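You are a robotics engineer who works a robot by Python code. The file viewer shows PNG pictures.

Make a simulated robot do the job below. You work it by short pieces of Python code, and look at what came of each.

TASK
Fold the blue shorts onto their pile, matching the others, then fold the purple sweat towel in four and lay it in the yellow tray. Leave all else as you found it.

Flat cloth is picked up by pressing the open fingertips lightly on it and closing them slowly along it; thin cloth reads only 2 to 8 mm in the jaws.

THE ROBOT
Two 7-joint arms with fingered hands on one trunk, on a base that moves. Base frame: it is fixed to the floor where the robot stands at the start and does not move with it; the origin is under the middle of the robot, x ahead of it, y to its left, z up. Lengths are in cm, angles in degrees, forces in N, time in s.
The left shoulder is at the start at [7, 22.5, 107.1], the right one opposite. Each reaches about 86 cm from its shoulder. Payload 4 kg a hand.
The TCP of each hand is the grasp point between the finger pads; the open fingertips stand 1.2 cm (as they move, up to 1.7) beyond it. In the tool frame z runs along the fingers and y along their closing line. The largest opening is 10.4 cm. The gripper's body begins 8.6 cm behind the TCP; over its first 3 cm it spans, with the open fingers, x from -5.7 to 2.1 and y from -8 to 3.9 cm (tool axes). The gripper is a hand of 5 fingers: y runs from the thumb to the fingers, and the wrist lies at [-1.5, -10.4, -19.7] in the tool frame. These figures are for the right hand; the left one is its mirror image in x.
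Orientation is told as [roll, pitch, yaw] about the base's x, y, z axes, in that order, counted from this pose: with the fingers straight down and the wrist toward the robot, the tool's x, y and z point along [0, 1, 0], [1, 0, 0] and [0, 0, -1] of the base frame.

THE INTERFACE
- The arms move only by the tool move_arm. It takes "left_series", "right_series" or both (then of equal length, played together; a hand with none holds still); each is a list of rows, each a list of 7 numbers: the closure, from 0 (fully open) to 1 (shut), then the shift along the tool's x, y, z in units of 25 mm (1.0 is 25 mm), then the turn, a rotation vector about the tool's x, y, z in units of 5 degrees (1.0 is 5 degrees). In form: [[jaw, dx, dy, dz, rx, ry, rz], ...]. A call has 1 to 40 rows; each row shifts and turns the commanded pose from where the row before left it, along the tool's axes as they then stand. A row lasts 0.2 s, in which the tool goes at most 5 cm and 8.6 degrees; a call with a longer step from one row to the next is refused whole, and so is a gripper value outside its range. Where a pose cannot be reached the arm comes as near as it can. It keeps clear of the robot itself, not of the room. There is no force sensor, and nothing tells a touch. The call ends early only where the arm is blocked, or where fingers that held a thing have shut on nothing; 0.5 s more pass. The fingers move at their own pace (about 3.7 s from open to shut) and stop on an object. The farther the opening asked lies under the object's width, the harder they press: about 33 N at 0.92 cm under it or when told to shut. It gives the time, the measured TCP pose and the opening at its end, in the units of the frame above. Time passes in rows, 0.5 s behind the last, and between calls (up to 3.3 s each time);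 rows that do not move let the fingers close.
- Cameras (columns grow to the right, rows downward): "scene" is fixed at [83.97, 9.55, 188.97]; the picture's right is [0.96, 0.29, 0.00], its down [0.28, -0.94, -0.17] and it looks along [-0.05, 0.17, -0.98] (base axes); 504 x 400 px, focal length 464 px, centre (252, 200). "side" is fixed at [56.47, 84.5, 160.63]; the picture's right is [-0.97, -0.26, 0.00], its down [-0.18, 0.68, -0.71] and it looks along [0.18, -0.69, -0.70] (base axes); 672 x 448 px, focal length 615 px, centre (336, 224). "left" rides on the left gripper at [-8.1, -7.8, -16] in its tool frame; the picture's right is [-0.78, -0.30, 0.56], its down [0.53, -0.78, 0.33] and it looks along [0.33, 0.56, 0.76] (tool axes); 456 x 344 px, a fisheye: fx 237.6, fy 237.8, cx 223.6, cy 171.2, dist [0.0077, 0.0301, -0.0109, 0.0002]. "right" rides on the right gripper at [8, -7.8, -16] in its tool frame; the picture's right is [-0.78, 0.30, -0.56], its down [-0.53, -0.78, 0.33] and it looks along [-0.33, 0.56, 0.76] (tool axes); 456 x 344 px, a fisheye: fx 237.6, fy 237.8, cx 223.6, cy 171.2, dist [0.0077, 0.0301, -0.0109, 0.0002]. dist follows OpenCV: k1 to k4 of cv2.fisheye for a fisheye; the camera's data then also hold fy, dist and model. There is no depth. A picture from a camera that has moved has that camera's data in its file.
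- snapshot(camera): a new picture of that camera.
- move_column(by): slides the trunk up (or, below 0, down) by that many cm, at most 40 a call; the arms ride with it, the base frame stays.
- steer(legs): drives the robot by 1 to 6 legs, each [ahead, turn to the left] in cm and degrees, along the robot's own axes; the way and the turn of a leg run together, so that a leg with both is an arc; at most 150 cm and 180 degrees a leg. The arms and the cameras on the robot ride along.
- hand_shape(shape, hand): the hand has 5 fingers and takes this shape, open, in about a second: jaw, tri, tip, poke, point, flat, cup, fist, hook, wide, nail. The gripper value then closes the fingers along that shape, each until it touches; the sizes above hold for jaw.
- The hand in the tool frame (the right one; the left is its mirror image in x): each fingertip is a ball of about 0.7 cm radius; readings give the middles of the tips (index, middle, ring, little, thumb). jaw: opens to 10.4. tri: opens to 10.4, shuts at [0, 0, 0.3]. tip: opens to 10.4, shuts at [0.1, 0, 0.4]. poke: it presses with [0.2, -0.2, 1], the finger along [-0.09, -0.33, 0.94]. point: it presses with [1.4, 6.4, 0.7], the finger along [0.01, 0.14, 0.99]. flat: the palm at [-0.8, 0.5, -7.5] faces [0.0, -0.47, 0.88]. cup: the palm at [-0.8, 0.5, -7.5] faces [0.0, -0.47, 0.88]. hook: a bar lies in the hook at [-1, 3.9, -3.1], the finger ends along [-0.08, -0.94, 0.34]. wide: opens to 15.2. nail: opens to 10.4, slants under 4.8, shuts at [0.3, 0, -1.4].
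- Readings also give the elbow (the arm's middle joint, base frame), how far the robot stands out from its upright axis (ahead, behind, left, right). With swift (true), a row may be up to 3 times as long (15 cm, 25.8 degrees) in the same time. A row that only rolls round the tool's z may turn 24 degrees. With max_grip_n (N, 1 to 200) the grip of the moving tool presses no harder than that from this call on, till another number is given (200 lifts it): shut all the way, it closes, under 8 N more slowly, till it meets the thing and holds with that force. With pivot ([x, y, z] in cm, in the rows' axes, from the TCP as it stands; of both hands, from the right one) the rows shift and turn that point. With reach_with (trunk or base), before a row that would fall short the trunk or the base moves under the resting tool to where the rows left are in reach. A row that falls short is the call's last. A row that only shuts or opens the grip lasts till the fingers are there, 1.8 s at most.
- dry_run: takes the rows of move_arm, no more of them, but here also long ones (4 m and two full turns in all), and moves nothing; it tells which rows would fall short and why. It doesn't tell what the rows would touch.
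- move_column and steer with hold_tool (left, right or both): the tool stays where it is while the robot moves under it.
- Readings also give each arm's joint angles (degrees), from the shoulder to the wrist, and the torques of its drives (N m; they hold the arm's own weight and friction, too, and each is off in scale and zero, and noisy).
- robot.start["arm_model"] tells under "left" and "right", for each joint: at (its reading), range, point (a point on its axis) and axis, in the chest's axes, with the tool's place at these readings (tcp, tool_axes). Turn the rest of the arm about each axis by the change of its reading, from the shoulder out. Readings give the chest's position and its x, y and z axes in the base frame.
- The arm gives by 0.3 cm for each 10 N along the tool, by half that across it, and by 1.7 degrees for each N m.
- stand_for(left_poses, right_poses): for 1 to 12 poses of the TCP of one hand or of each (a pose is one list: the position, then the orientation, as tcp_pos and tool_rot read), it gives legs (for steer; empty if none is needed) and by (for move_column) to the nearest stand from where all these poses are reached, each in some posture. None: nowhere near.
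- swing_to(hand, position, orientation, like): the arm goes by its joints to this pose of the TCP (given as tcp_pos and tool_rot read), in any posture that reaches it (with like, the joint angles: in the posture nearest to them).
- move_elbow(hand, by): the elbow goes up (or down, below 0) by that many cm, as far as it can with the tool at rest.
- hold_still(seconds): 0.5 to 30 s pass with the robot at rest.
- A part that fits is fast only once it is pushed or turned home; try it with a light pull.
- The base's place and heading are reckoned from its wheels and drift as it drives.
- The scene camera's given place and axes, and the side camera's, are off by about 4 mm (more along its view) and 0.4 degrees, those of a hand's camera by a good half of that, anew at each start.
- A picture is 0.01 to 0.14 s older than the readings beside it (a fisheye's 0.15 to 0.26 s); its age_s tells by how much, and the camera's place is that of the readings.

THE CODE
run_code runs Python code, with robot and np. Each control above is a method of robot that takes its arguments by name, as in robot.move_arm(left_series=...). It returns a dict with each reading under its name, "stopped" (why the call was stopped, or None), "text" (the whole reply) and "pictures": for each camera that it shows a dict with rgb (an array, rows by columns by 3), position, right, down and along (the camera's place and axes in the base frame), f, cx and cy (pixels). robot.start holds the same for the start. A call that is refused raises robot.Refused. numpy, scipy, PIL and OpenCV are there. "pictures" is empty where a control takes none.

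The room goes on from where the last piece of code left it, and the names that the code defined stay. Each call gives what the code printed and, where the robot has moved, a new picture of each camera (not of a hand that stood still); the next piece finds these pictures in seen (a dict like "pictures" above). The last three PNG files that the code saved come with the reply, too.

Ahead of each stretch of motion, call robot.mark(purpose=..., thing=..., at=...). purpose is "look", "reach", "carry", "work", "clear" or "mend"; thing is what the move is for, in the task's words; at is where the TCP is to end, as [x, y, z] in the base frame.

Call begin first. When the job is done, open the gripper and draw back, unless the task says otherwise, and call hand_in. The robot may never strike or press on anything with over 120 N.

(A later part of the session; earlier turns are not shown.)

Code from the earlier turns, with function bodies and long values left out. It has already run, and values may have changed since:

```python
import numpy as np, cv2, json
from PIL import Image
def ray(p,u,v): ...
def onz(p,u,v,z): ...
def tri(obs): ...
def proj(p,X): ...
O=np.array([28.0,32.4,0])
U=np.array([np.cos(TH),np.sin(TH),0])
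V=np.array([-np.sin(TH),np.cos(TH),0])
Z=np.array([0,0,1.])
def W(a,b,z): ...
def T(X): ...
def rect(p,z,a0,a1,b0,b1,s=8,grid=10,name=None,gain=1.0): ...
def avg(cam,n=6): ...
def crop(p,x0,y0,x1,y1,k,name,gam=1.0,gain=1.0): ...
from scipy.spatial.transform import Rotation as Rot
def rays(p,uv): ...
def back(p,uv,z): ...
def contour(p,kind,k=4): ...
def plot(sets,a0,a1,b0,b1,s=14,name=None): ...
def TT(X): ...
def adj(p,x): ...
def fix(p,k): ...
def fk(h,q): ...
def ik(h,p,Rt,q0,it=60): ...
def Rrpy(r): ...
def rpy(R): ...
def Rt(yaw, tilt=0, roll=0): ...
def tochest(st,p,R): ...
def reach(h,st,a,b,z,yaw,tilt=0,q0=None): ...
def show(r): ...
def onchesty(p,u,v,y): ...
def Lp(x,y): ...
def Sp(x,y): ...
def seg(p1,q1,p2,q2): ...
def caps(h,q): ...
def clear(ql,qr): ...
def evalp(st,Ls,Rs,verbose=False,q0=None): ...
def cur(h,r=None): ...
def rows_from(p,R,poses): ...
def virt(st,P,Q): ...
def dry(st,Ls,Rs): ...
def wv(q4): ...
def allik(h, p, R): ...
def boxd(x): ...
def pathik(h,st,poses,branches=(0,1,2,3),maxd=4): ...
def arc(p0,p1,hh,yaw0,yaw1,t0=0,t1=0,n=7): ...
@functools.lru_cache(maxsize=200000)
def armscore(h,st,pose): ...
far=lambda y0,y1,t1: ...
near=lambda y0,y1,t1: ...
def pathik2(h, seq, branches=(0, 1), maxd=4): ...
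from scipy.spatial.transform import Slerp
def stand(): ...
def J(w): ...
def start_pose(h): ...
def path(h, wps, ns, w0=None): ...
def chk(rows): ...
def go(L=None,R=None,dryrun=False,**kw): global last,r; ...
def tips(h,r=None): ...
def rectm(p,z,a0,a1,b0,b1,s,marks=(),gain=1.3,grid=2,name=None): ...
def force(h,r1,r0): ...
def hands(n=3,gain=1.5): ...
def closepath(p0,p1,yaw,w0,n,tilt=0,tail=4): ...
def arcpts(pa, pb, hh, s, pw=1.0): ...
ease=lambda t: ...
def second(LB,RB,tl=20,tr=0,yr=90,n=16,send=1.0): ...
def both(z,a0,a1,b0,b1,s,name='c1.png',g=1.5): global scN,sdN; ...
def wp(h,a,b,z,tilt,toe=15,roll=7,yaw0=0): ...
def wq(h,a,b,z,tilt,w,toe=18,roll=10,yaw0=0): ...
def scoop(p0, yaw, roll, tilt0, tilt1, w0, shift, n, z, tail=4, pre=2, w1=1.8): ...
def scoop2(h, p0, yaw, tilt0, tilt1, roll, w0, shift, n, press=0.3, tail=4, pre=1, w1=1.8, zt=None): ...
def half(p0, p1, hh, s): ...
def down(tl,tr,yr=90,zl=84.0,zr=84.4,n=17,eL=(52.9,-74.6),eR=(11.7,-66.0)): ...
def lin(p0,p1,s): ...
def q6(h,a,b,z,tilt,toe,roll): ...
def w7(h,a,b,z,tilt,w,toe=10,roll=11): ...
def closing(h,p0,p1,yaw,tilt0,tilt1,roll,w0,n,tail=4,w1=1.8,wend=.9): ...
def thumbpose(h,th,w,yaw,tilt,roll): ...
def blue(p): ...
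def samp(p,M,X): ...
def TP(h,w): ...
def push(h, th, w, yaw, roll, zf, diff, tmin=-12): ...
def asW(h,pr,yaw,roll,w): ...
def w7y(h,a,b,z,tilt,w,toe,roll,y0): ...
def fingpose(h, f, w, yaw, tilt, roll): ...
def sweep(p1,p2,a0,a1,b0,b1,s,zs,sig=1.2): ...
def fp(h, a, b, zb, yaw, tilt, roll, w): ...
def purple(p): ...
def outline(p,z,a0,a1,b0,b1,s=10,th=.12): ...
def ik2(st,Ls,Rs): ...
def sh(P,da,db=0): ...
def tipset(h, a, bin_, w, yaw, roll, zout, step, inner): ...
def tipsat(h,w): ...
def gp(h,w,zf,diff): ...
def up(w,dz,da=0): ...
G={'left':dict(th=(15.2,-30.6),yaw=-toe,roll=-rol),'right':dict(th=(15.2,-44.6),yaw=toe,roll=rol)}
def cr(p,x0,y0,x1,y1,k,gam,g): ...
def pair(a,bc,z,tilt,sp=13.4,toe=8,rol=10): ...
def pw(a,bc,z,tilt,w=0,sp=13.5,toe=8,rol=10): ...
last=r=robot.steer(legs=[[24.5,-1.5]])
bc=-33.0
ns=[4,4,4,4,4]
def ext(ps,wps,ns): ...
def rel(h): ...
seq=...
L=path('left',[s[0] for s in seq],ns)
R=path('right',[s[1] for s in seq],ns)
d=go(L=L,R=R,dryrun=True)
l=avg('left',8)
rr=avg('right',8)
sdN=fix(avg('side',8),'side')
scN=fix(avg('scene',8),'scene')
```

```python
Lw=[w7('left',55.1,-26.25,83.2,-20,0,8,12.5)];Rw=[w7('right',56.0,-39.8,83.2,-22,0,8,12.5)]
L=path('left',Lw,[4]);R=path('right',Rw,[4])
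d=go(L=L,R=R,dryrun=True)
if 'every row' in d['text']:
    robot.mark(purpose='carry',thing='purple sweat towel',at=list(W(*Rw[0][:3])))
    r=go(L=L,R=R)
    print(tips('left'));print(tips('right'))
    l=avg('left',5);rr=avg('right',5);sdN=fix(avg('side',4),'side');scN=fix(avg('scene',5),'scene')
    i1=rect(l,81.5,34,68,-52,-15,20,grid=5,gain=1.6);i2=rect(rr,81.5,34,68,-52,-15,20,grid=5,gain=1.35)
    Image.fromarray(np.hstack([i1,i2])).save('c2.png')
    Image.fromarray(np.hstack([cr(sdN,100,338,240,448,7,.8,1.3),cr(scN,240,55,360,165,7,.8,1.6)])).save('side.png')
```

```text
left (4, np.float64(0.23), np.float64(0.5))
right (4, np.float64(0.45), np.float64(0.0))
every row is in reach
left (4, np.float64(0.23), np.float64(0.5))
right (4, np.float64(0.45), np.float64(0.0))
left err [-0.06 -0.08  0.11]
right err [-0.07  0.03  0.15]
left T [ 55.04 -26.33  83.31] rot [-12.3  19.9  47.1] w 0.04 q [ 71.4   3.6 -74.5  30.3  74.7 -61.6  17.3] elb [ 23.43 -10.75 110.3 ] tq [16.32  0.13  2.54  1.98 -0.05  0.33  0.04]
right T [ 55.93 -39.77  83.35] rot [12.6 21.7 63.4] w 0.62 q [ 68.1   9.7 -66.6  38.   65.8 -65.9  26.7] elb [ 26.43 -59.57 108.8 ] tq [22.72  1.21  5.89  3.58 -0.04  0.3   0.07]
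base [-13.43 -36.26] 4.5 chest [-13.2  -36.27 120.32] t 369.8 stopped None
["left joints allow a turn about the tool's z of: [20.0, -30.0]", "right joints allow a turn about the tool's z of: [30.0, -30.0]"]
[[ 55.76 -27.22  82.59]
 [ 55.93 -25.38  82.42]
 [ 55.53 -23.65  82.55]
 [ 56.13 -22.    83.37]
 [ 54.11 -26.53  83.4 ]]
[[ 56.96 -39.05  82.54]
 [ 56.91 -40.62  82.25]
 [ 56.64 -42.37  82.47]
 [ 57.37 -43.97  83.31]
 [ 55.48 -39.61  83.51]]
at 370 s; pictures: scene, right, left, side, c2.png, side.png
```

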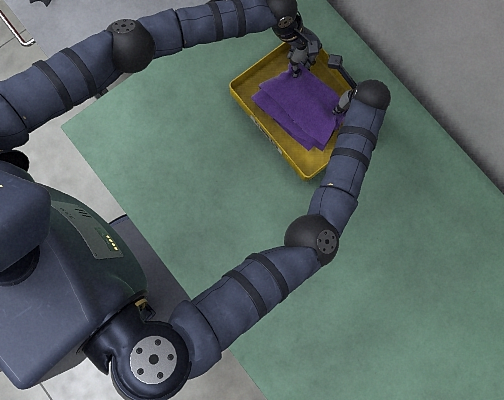

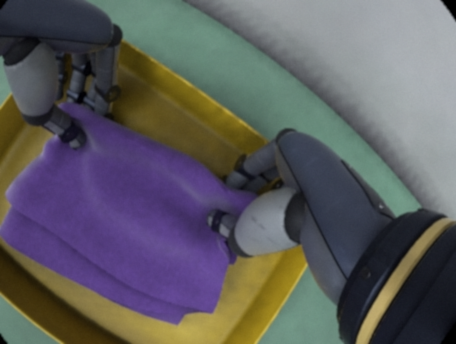

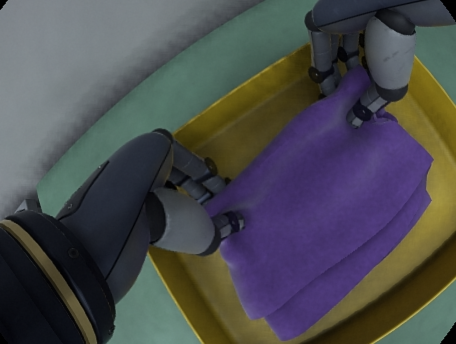

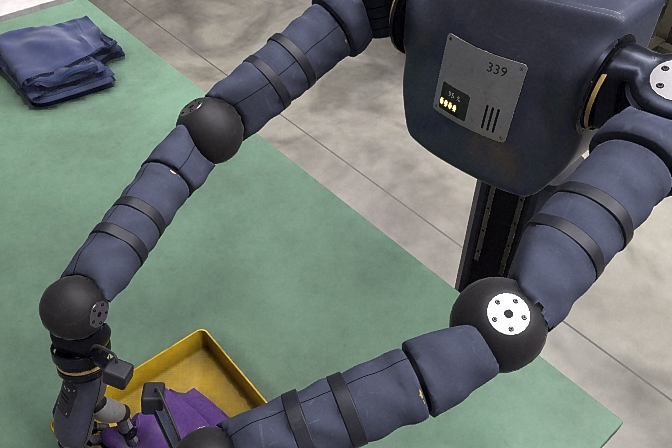

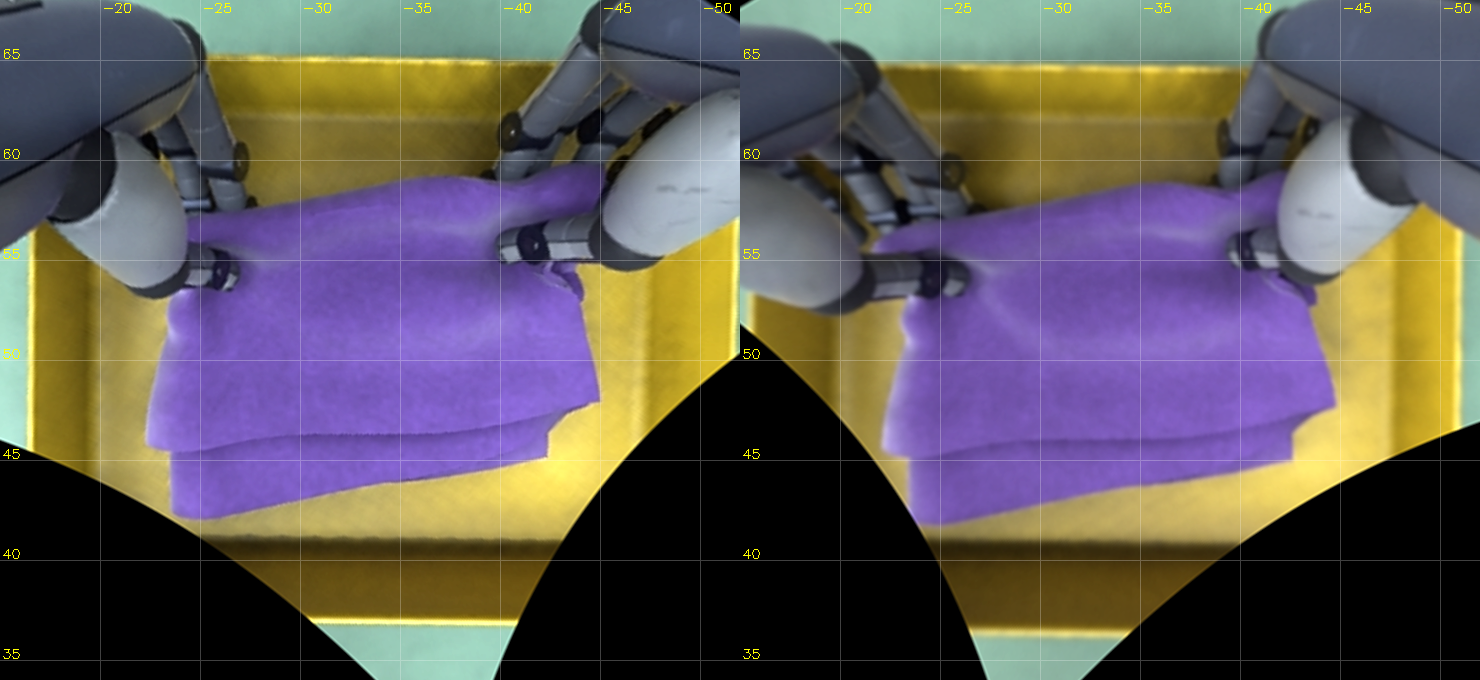

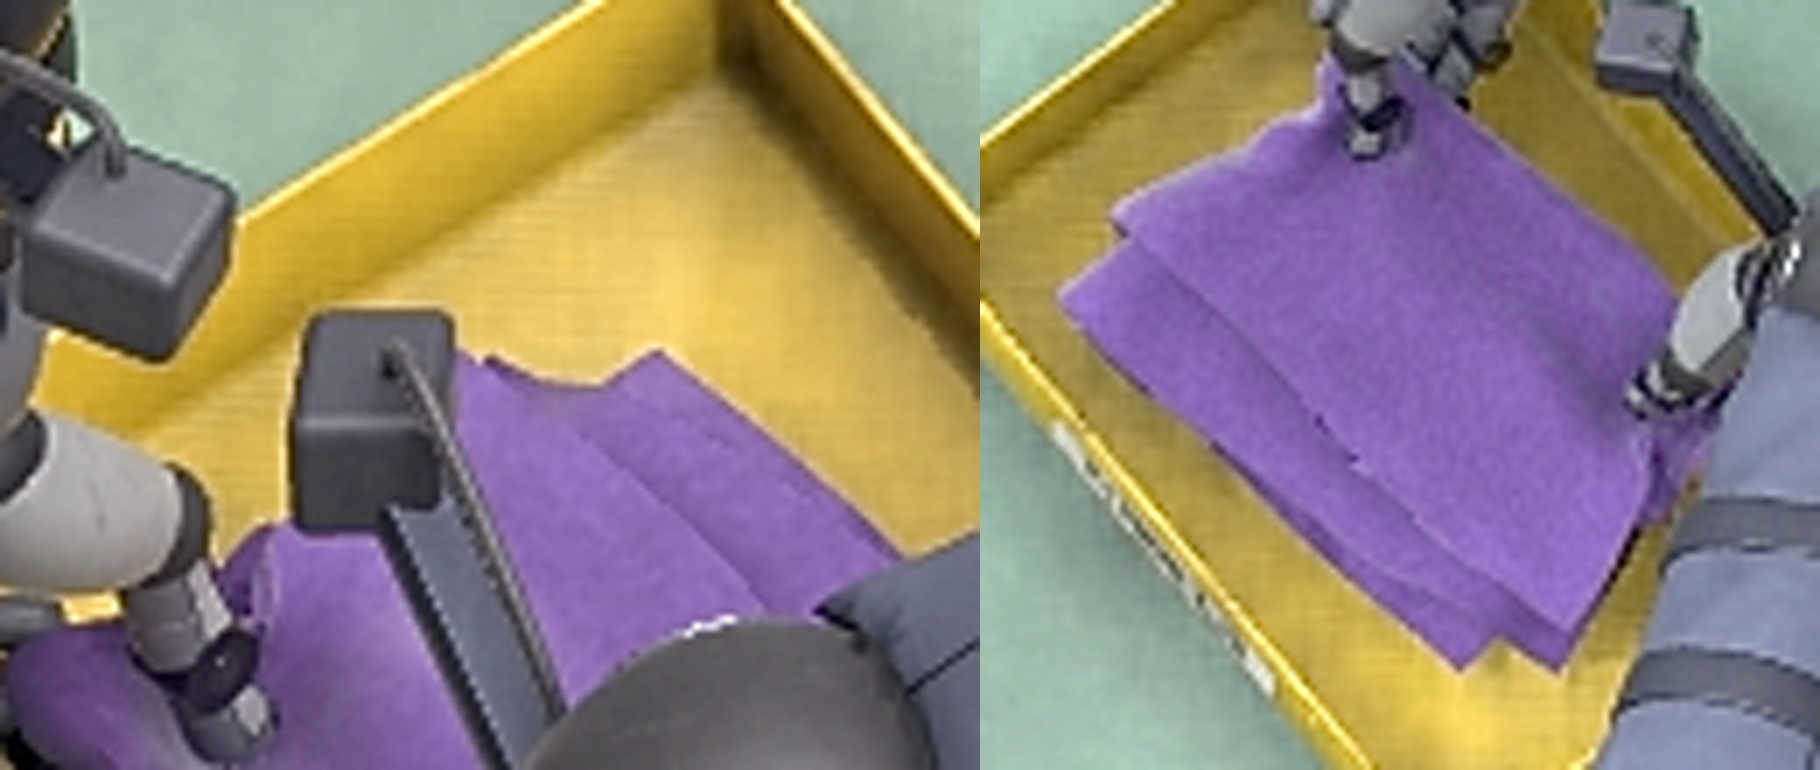

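```python
def fpz(h,a,b,z,w,tilt,rol=12):
    s=1 if h=='right' else -1
    return fingpose(h,(a,b,z),w,s*8,tilt,s*rol)
Lw=[fpz('left',56.1,-26.2,82.3,3.5,-19),fpz('left',59.8,-26.4,82.9,6.0,-12)]
Rw=[fpz('right',57.1,-39.9,82.3,3.5,-20),fpz('right',60.3,-39.9,83.3,6.0,-12)]
for w in Lw: print(np.round(w,1),tipsat('left',w).round(1).tolist())
for w in Rw: print(np.round(w,1),tipsat('right',w).round(1).tolist())
print(ik2(stand(),[w[:5]+w[6:] for w in Lw],[w[:5]+w[6:] for w in Rw]))
L=path('left',Lw,[6,5]);R=path('right',Rw,[6,5])
d=go(L=L,R=R,dryrun=True)
if 'every row' in d['text']:
    robot.mark(purpose='clear',thing='purple sweat towel',at=list(W(*Rw[-1][:3])))
    r=go(L=L,R=R)
    print(tips('left'));print(tips('right'))
    l=avg('left',5);rr=avg('right',5);sdN=fix(avg('side',4),'side');scN=fix(avg('scene',5),'scene')
    i1=rect(l,81.5,34,68,-52,-15,20,grid=5,gain=1.6);i2=rect(rr,81.5,34,68,-52,-15,20,grid=5,gain=1.35)
    Image.fromarray(np.hstack([i1,i2])).save('c2.png')
    Image.fromarray(np.hstack([cr(sdN,70,338,210,448,7,.8,1.3),cr(scN,240,55,360,165,7,.8,1.6)])).save('side.png')
```

```text
[ 53.9 -25.8  83.5  -8.  -19.    3.5 -12. ] [[56.1, -26.8, 82.4], [56.2, -25.1, 82.1], [56.5, -23.5, 82.1], [51.4, -25.5, 84.1]]
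[ 56.3 -25.8  84.1  -8.  -12.    6.  -12. ] [[59.8, -27.0, 83.0], [60.0, -25.3, 82.7], [60.2, -23.7, 82.7], [52.5, -25.3, 84.6]]
[ 54.9 -40.3  83.5   8.  -20.    3.5  12. ] [[57.1, -39.3, 82.4], [57.2, -41.0, 82.1], [57.5, -42.6, 82.1], [52.4, -40.6, 84.1]]
[ 56.8 -40.5  84.5   8.  -12.    6.   12. ] [[60.3, -39.3, 83.4], [60.5, -41.0, 83.1], [60.7, -42.6, 83.1], [53.0, -41.0, 85.0]]
(22.3, 31.8, (1.1, 5.2))
left (11, np.float64(0.76), np.float64(1.4))
right (11, np.float64(0.64), np.float64(1.6))
every row is in reach
left (11, np.float64(0.76), np.float64(1.4))
right (11, np.float64(0.64), np.float64(1.6))
left err [-0.12  0.03  0.06]
right err [-0.16 -0.04  0.09]
left T [ 56.14 -25.79  84.12] rot [-12.1  11.9  47.2] w 5.9 q [ 70.7  10.6 -77.8  43.6  71.6 -54.6  24.7] elb [ 22.71  -6.74 109.8 ] tq [16.15 -0.61  3.8   1.87 -0.05  0.51 -0.02]
right T [ 56.6  -40.52  84.55] rot [11.9 11.9 63. ] w 5.9 q [ 66.3  18.1 -70.   54.6  60.2 -59.6  36.3] elb [ 25.57 -64.3  108.  ] tq [22.64 -0.4   8.51  2.88  0.    0.65 -0.04]
base [-13.44 -36.26] 4.5 chest [-13.21 -36.25 120.27] t 372.5 stopped None
["left joints allow a turn about the tool's z of: [30.0, -50.0]", "right joints allow a turn about the tool's z of: [60.0, -50.0]"]
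[[ 59.51 -26.97  83.15]
 [ 59.7  -25.27  82.75]
 [ 59.96 -23.56  82.73]
 [ 60.67 -21.97  83.64]
 [ 52.49 -25.3   84.52]]
[[ 60.01 -39.4   83.54]
 [ 60.14 -41.08  83.19]
 [ 60.41 -42.73  83.06]
 [ 61.03 -44.3   84.02]
 [ 52.77 -40.95  85.03]]
at 372 s; pictures: scene, right, left, side, c2.png, side.png
```

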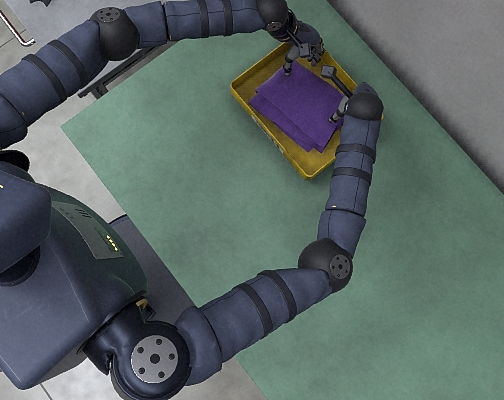

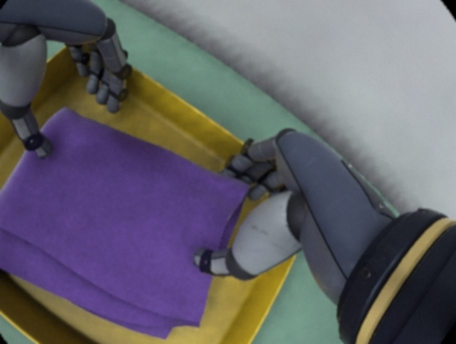

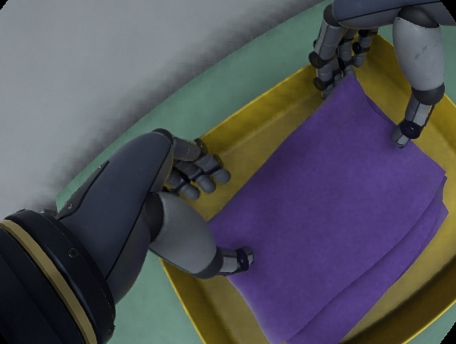

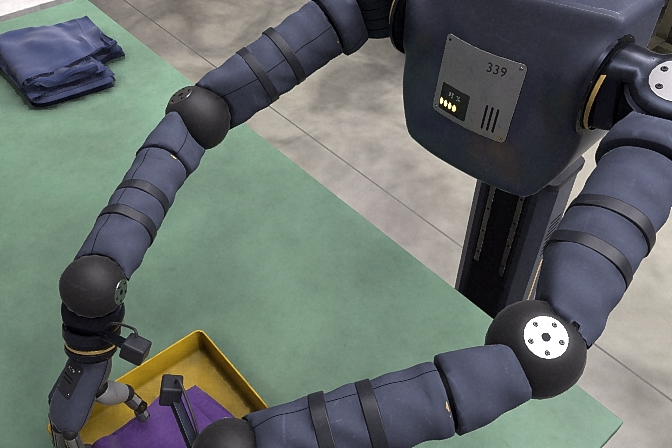

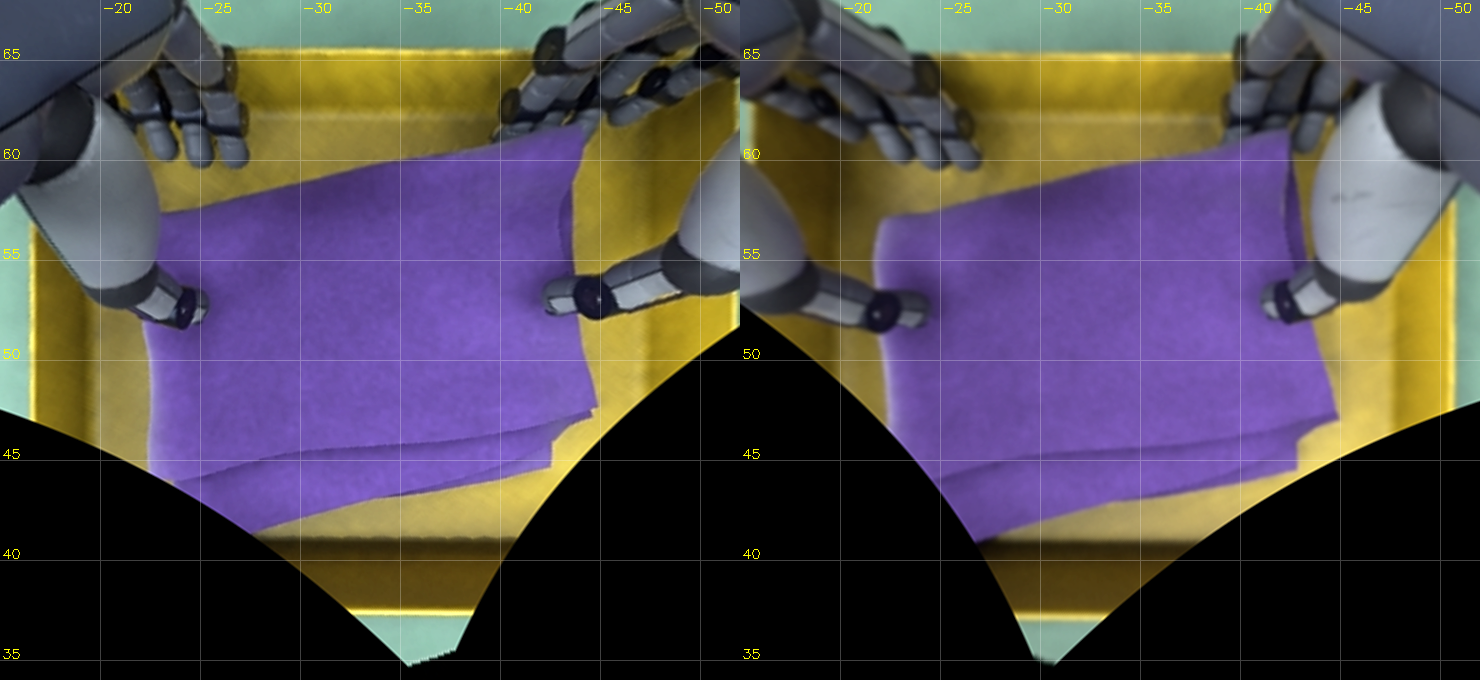

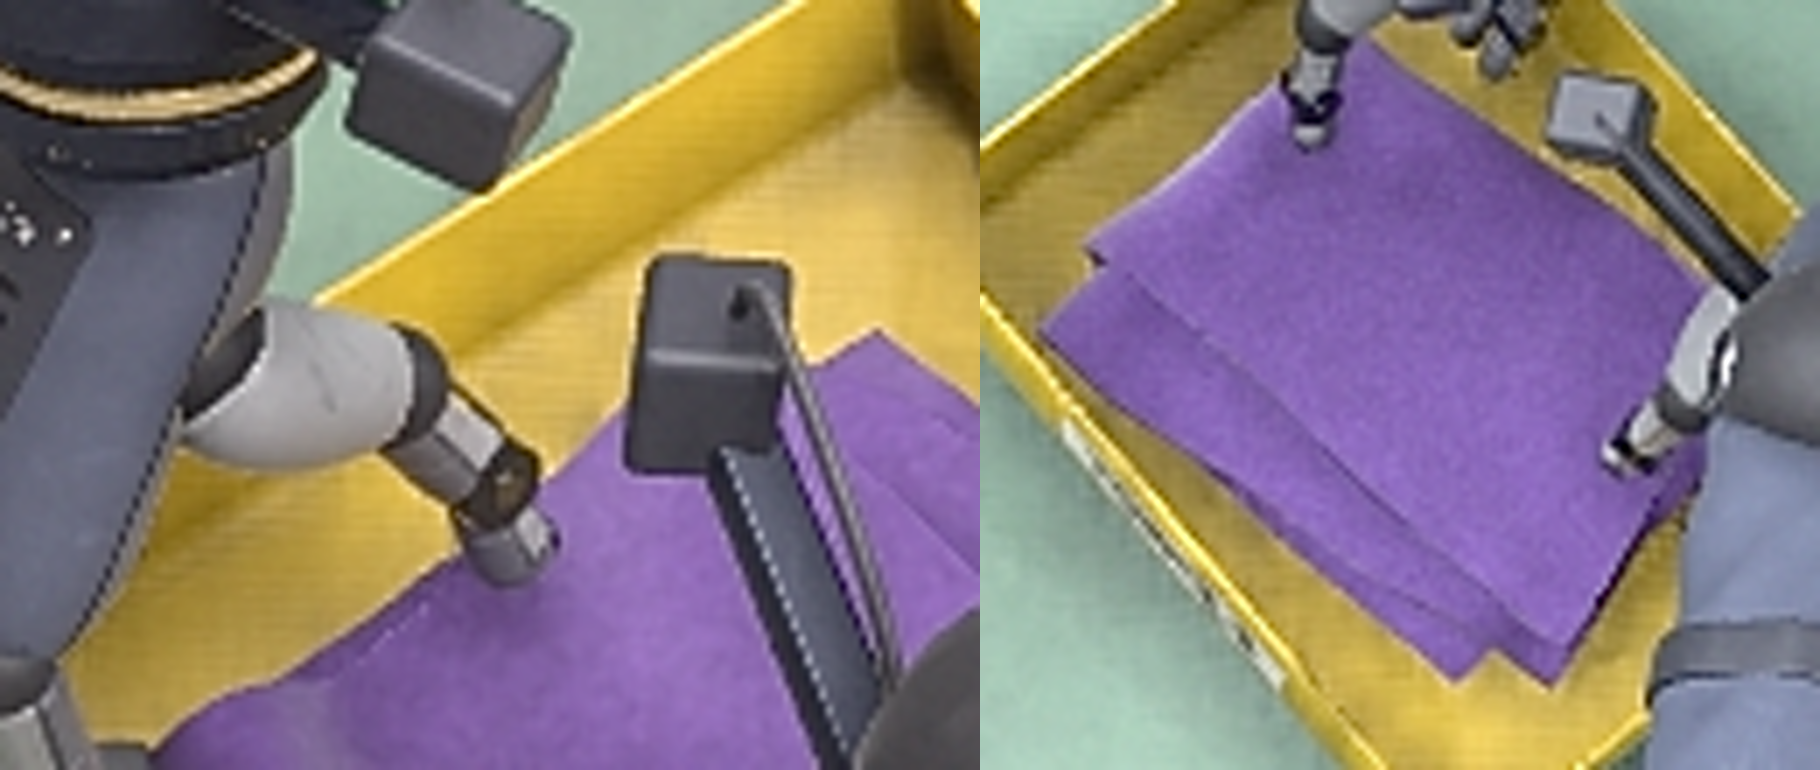

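```python
Lw=[fpz('left',59.5,-26.0,86.3,6.2,-9),fpz('left',58.5,-23.5,93,7,-2)]
Rw=[fpz('right',60.0,-41.2,86.4,6.4,-9),fpz('right',60.5,-44.5,93,7,-2)]
L=path('left',Lw,[4,5]);R=path('right',Rw,[4,5])
d=go(L=L,R=R,dryrun=True)
if 'every row' in d['text']:
    robot.mark(purpose='clear',thing='purple sweat towel',at=list(W(*Rw[-1][:3])))
    r=go(L=L,R=R)
    l=avg('left',5);rr=avg('right',5);sdN=fix(avg('side',4),'side');scN=fix(avg('scene',5),'scene')
    i1=rect(l,81.5,34,68,-52,-15,20,grid=5,gain=1.6);i2=rect(rr,81.5,34,68,-52,-15,20,grid=5,gain=1.35)
    Image.fromarray(np.hstack([i1,i2])).save('c2.png')
    Image.fromarray(np.hstack([cr(sdN,70,338,230,448,7,.8,1.3),cr(scN,240,55,360,165,7,.8,1.6)])).save('side.png')
```

```text
left (9, np.float64(1.66), np.float64(1.4))
right (9, np.float64(1.68), np.float64(1.4))
every row is in reach
left (9, np.float64(1.66), np.float64(1.4))
right (9, np.float64(1.68), np.float64(1.4))
left err [-0.08 -0.02  0.03]
right err [-0.16  0.01  0.11]
left T [ 54.24 -22.85  93.57] rot [-11.8   1.9  47.3] w 7.04 q [ 74.8  27.3 -77.7  73.   64.1 -55.7  39.4] elb [ 20.18   2.33 112.9 ] tq [15.62  0.74  5.52  1.71 -0.15  0.51 -0.06]
right T [ 56.16 -45.17  93.65] rot [12.1  1.7 63.2] w 6.91 q [ 67.9  32.4 -66.5  77.   55.9 -61.6  43. ] elb [ 23.65 -72.22 110.3 ] tq [20.26  1.22 10.83  3.21 -0.05  0.6   0.01]
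base [-13.43 -36.26] 4.5 chest [-13.21 -36.28 120.41] t 374.8 stopped None
["left joints allow a turn about the tool's z of: [70.0, -90.0]", "right joints allow a turn about the tool's z of: [100.0, -80.0]"]
at 375 s; pictures: scene, right, left, side, c2.png, side.png
```

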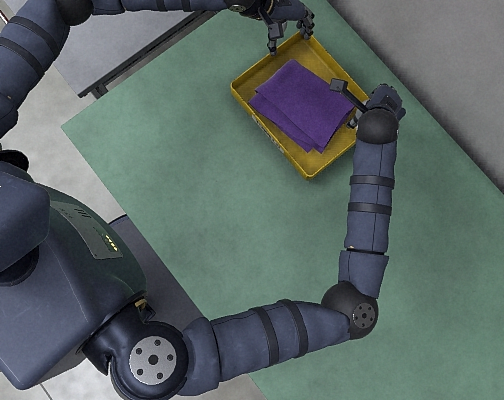

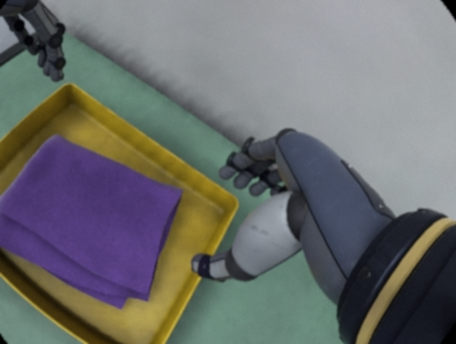

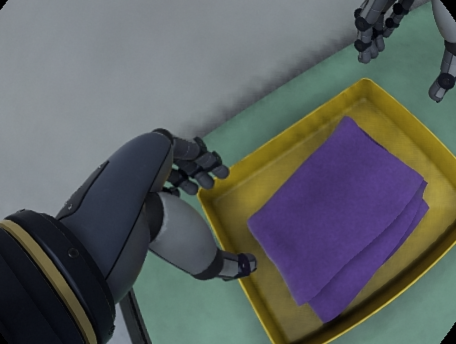

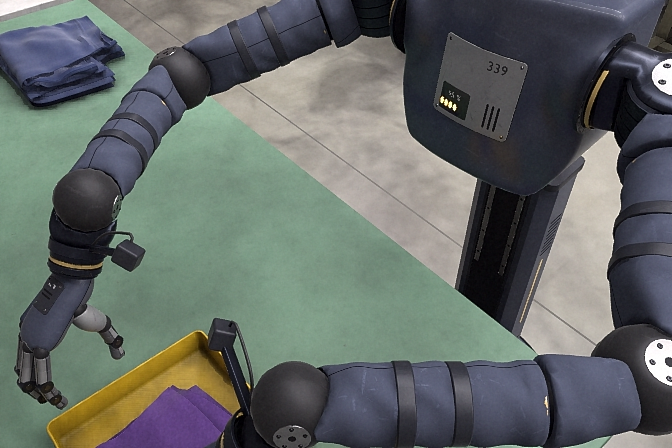

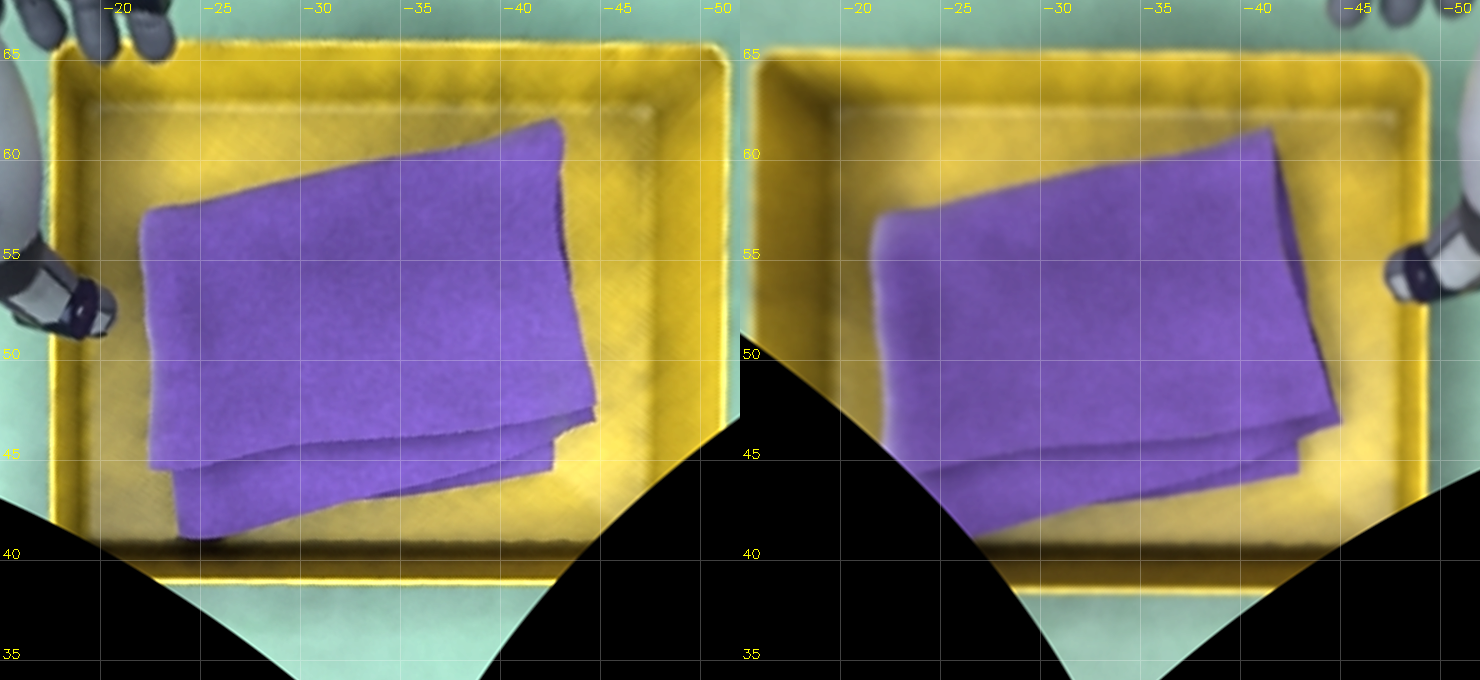

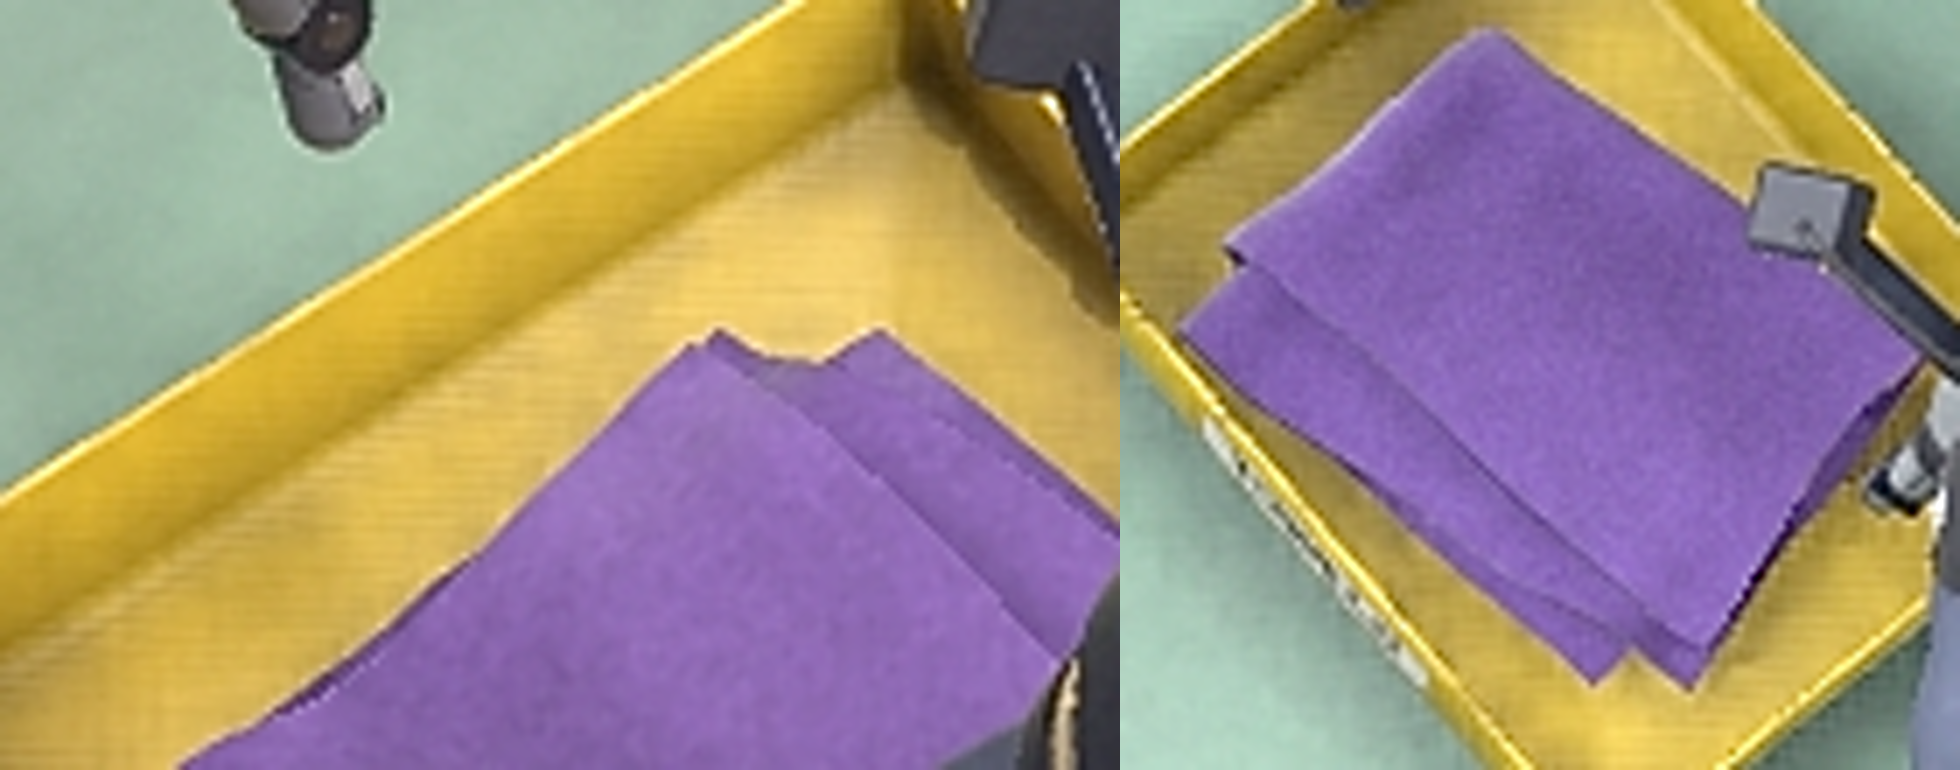

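```python
from scipy.ndimage import gaussian_filter
l=avg('left',16);rr=avg('right',16)
def hmap(p1,p2,a0,a1,b0,b1,zs,s=8,sig=7):
    aa=a1-(np.arange(int((a1-a0)*s))+.5)/s; bb=b1-(np.arange(int((b1-b0)*s))+.5)/s
    A,B=np.meshgrid(aa,bb,indexing='ij')
    def g(p,z,da=0):
        X=O+(A[...,None]+da)*U+B[...,None]*V+z*Z
        uv=proj(p,X).astype(np.float32)
        im=np.log(cv2.remap(p['rgb'].astype(np.float32).mean(2)+1,uv[...,0],uv[...,1],cv2.INTER_CUBIC).clip(1))
        im=gaussian_filter(im,1.0)-gaussian_filter(im,3.0)
        return np.clip(im,-.02,.02)
    best=None
    for da in np.arange(-.6,.3,.1):
        S=[]
        for z in zs:
            i1=g(p1,z);i2=g(p2,z,da)
            S.append(gaussian_filter(i1*i2,sig)/np.sqrt(gaussian_filter(i1*i1,sig)*gaussian_filter(i2*i2,sig)+1e-12))
        S=np.array(S);m=S.max(0)[40:-40,40:-40].mean()
        if best is None or m>best[0]: best=(m,da,S)
    S=best[2];print(best[:2]);return aa,bb,zs[S.argmax(0)],S.max(0)
aa,bb,H,C=hmap(l,rr,40,63,-47,-20,np.arange(80,86,.15))
np.set_printoptions(linewidth=200)
print('    ',np.round(bb[8::16],0))
for i in range(4,len(aa),12): print(round(aa[i],1),' '.join('%4.1f%s'%(H[i,j]-80,' ' if C[i,j]>.45 else '?') for j in range(8,len(bb),16)))
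im=cv2.applyColorMap(np.clip((H-80)/6*255,0,255).astype(np.uint8),cv2.COLORMAP_JET)[...,::-1]*np.clip(C*1.6,0,1)[...,None]
Image.fromarray(np.hstack([cv2.resize(im.astype(np.uint8),None,fx=3,fy=3),rect(l,82,40,63,-47,-20,24,grid=5,gain=1.6)])).save('c1.png')
Image.fromarray(np.hstack([cr(l,300,95,440,235,6,.8,1.7),cr(rr,90,170,230,310,6,.8,1.4)])).save('hands.png')
```

```text
(np.float32(0.8402533), np.float64(-0.20000000000000007))
     [-21. -23. -25. -27. -29. -31. -33. -35. -37. -39. -41. -43. -45.]
62.4  0.8   1.8   1.7   2.0   2.0   2.0   2.0   2.0   1.7   1.8   2.0   2.0   2.1 
60.9  0.9   0.0   2.1   2.6   2.3   1.5   2.3   2.7   3.5   4.2   3.5   3.8   2.9 
59.4  2.6   0.0   2.4   2.4   1.5   1.5   2.6   3.5   3.6?  3.9?  3.2   5.1?  2.9?
57.9  2.3   0.2   1.7   2.7   3.0   3.0   3.3   3.5   3.5   3.2   3.0   2.9?  0.0 
56.4  2.3   2.1   2.7   3.0   2.9   3.0   3.2   3.0   2.9   2.9   2.9   2.6?  0.0 
54.9  2.4   2.6   2.9   2.7   2.6   2.7   2.7   2.6   2.6   2.6   2.7   2.3   0.0 
53.4  2.4   2.6   2.6   2.4   2.4   2.4   2.4   2.4   2.6   2.6   2.6   2.0?  0.0?
51.9  0.0?  2.6   2.9   2.6   2.4   2.4   2.4   2.4   2.4   2.6   2.6   1.8   1.7?
50.4  2.6?  2.4   3.0   2.7   2.4   2.4   2.4   2.4   2.4   2.4   2.6   1.5   3.3?
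48.9  2.6?  2.4   3.0   2.7   2.4   2.4   2.4   2.4   2.4   2.4   2.6   1.4   1.4?
47.4  2.4?  2.0   3.0   2.9   2.6   2.4   2.4   2.4   2.4   2.6   2.4   1.2   1.1 
45.9  3.8?  1.7?  3.2   2.9   2.4   2.3   2.1   2.3   2.1   2.1   1.7   1.1   0.9 
44.4  1.7?  0.0?  0.2?  2.0   2.0   2.0   2.0   2.1   2.1   2.1   1.2   0.9   0.6 
42.9  1.7?  0.0?  0.0?  1.5   1.8   2.0   1.8   3.3   2.1   1.4   0.8   0.9   0.5 
41.4  3.6?  5.9?  0.0?  0.3   0.2   1.2   1.2   0.8   0.3   0.9   0.9   1.4   0.2
at 375 s; pictures: c1.png, hands.png
```

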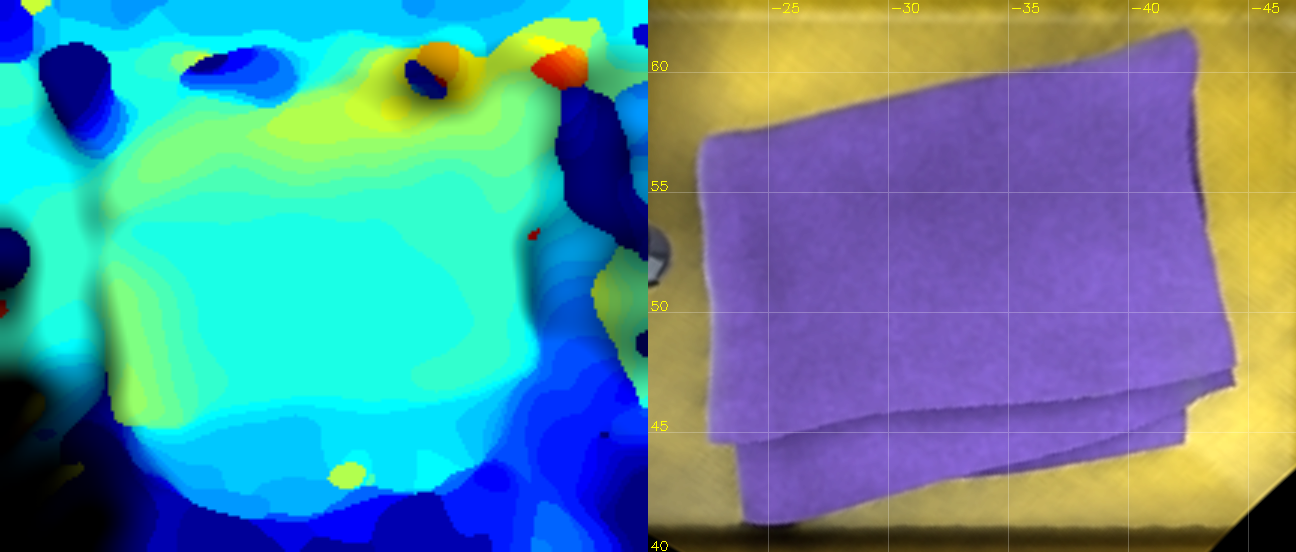

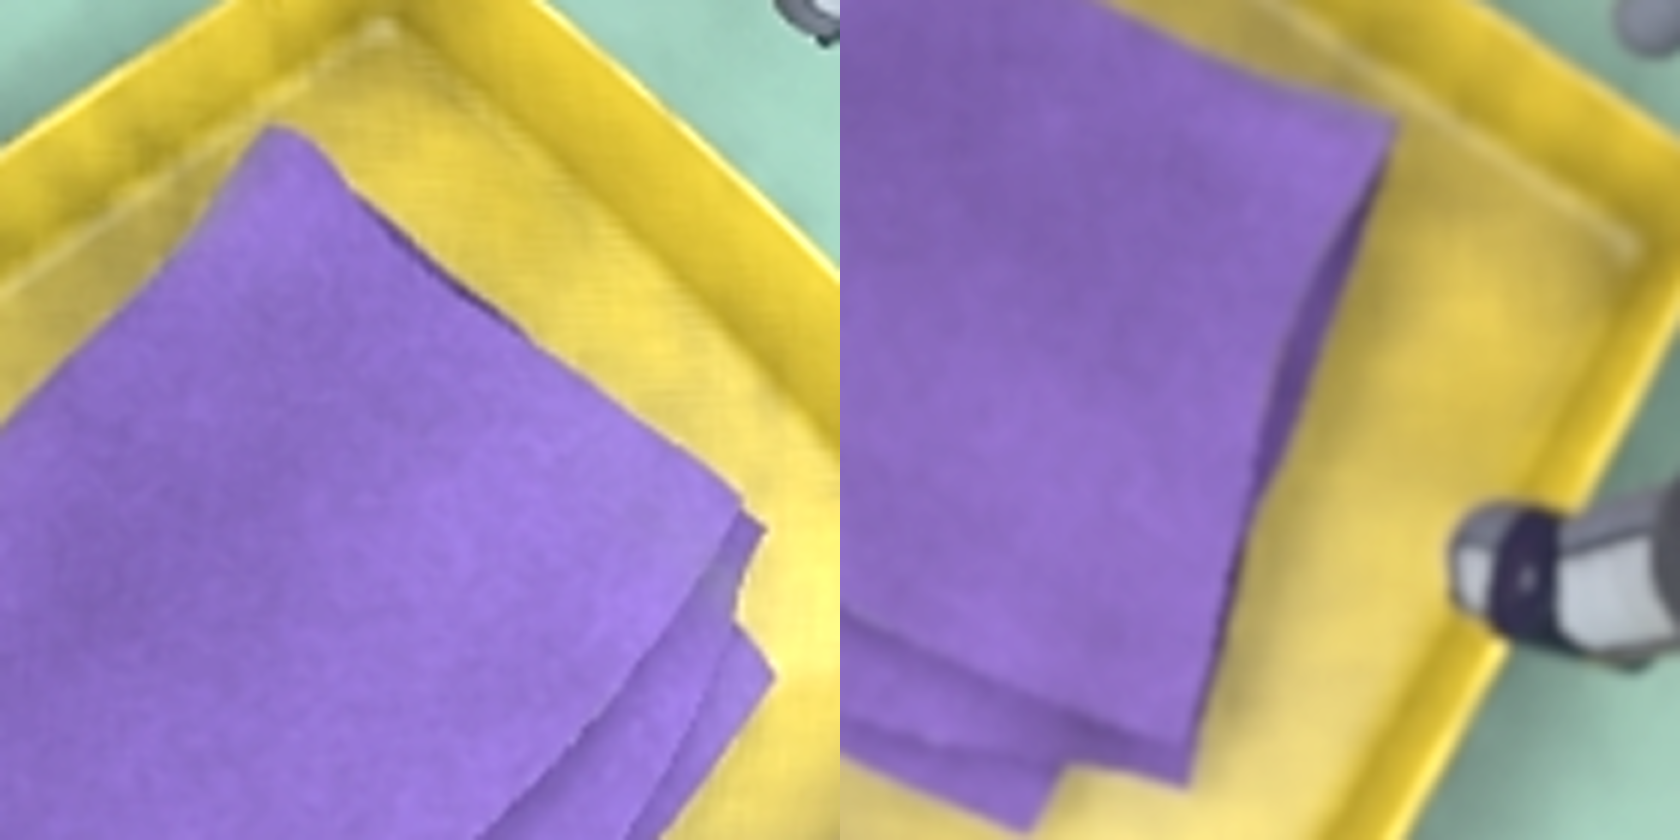

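```python
Lw=[(46,-19,98,-6,3,9,-7),(33,-14,101,-3,8,10.4,-3)]
Rw=[(47,-50,98,6,3,9,7),(33,-55,101,3,8,10.4,3)]
L=path('left',Lw,[4,6]);R=path('right',Rw,[4,6])
d=go(L=L,R=R,dryrun=True)
if 'every row' in d['text']:
    robot.mark(purpose='clear',thing='purple sweat towel',at=list(W(*Rw[-1][:3])))
    r=go(L=L,R=R)
    sdN=fix(avg('side',6),'side');scN=fix(avg('scene',6),'scene')
    s0=fix(robot.start['pictures']['scene'],'scene')
    Image.fromarray(np.hstack([rect(s0,84.7,30,70,-55,-12,16,grid=5,gain=1.4),rect(scN,84.7,30,70,-55,-12,16,grid=5,gain=1.4)])).save('c2.png')
    Image.fromarray(np.hstack([cr(robot.start['pictures']['side'],0,0,150,120,6,.75,1.3),cr(sdN,0,0,150,120,6,.75,1.3)])).save('side.png')
    Image.fromarray(cr(sdN,30,310,310,448,5,.8,1.25)).save('c1.png')
```

```text
left (10, np.float64(2.64), np.float64(1.84))
right (10, np.float64(2.99), np.float64(1.84))
every row is in reach
left (10, np.float64(2.64), np.float64(1.84))
right (10, np.float64(2.99), np.float64(1.84))
left err [-0.09 -0.04  0.04]
right err [-0.16 -0.01 -0.04]
left T [ 32.91 -14.04 101.04] rot [-3.1 -7.9 52.2] w 9.9 q [ 74.5  64.  -75.6 135.4  45.9 -72.9  68.3] elb [  5.5   16.61 116.5 ] tq [ 9.1   1.5   4.95  0.52 -0.88  0.22 -0.07]
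right T [ 32.84 -55.01 100.96] rot [ 3.1 -8.1 58.4] w 9.81 q [ 63.2  69.7 -64.4 142.7  42.7 -80.2  73.6] elb [  9.91 -87.49 115.2 ] tq [10.77  4.91  9.    1.09 -0.61  0.31 -0.01]
base [-13.43 -36.26] 4.5 chest [-13.12 -36.29 120.3 ] t 377.4 stopped None
["left joints allow a turn about the tool's z of: [230.0, -100.0]", "right joints allow a turn about the tool's z of: [90.0, -240.0]"]
at 377 s; pictures: scene, right, left, side, c2.png, side.png, c1.png
```

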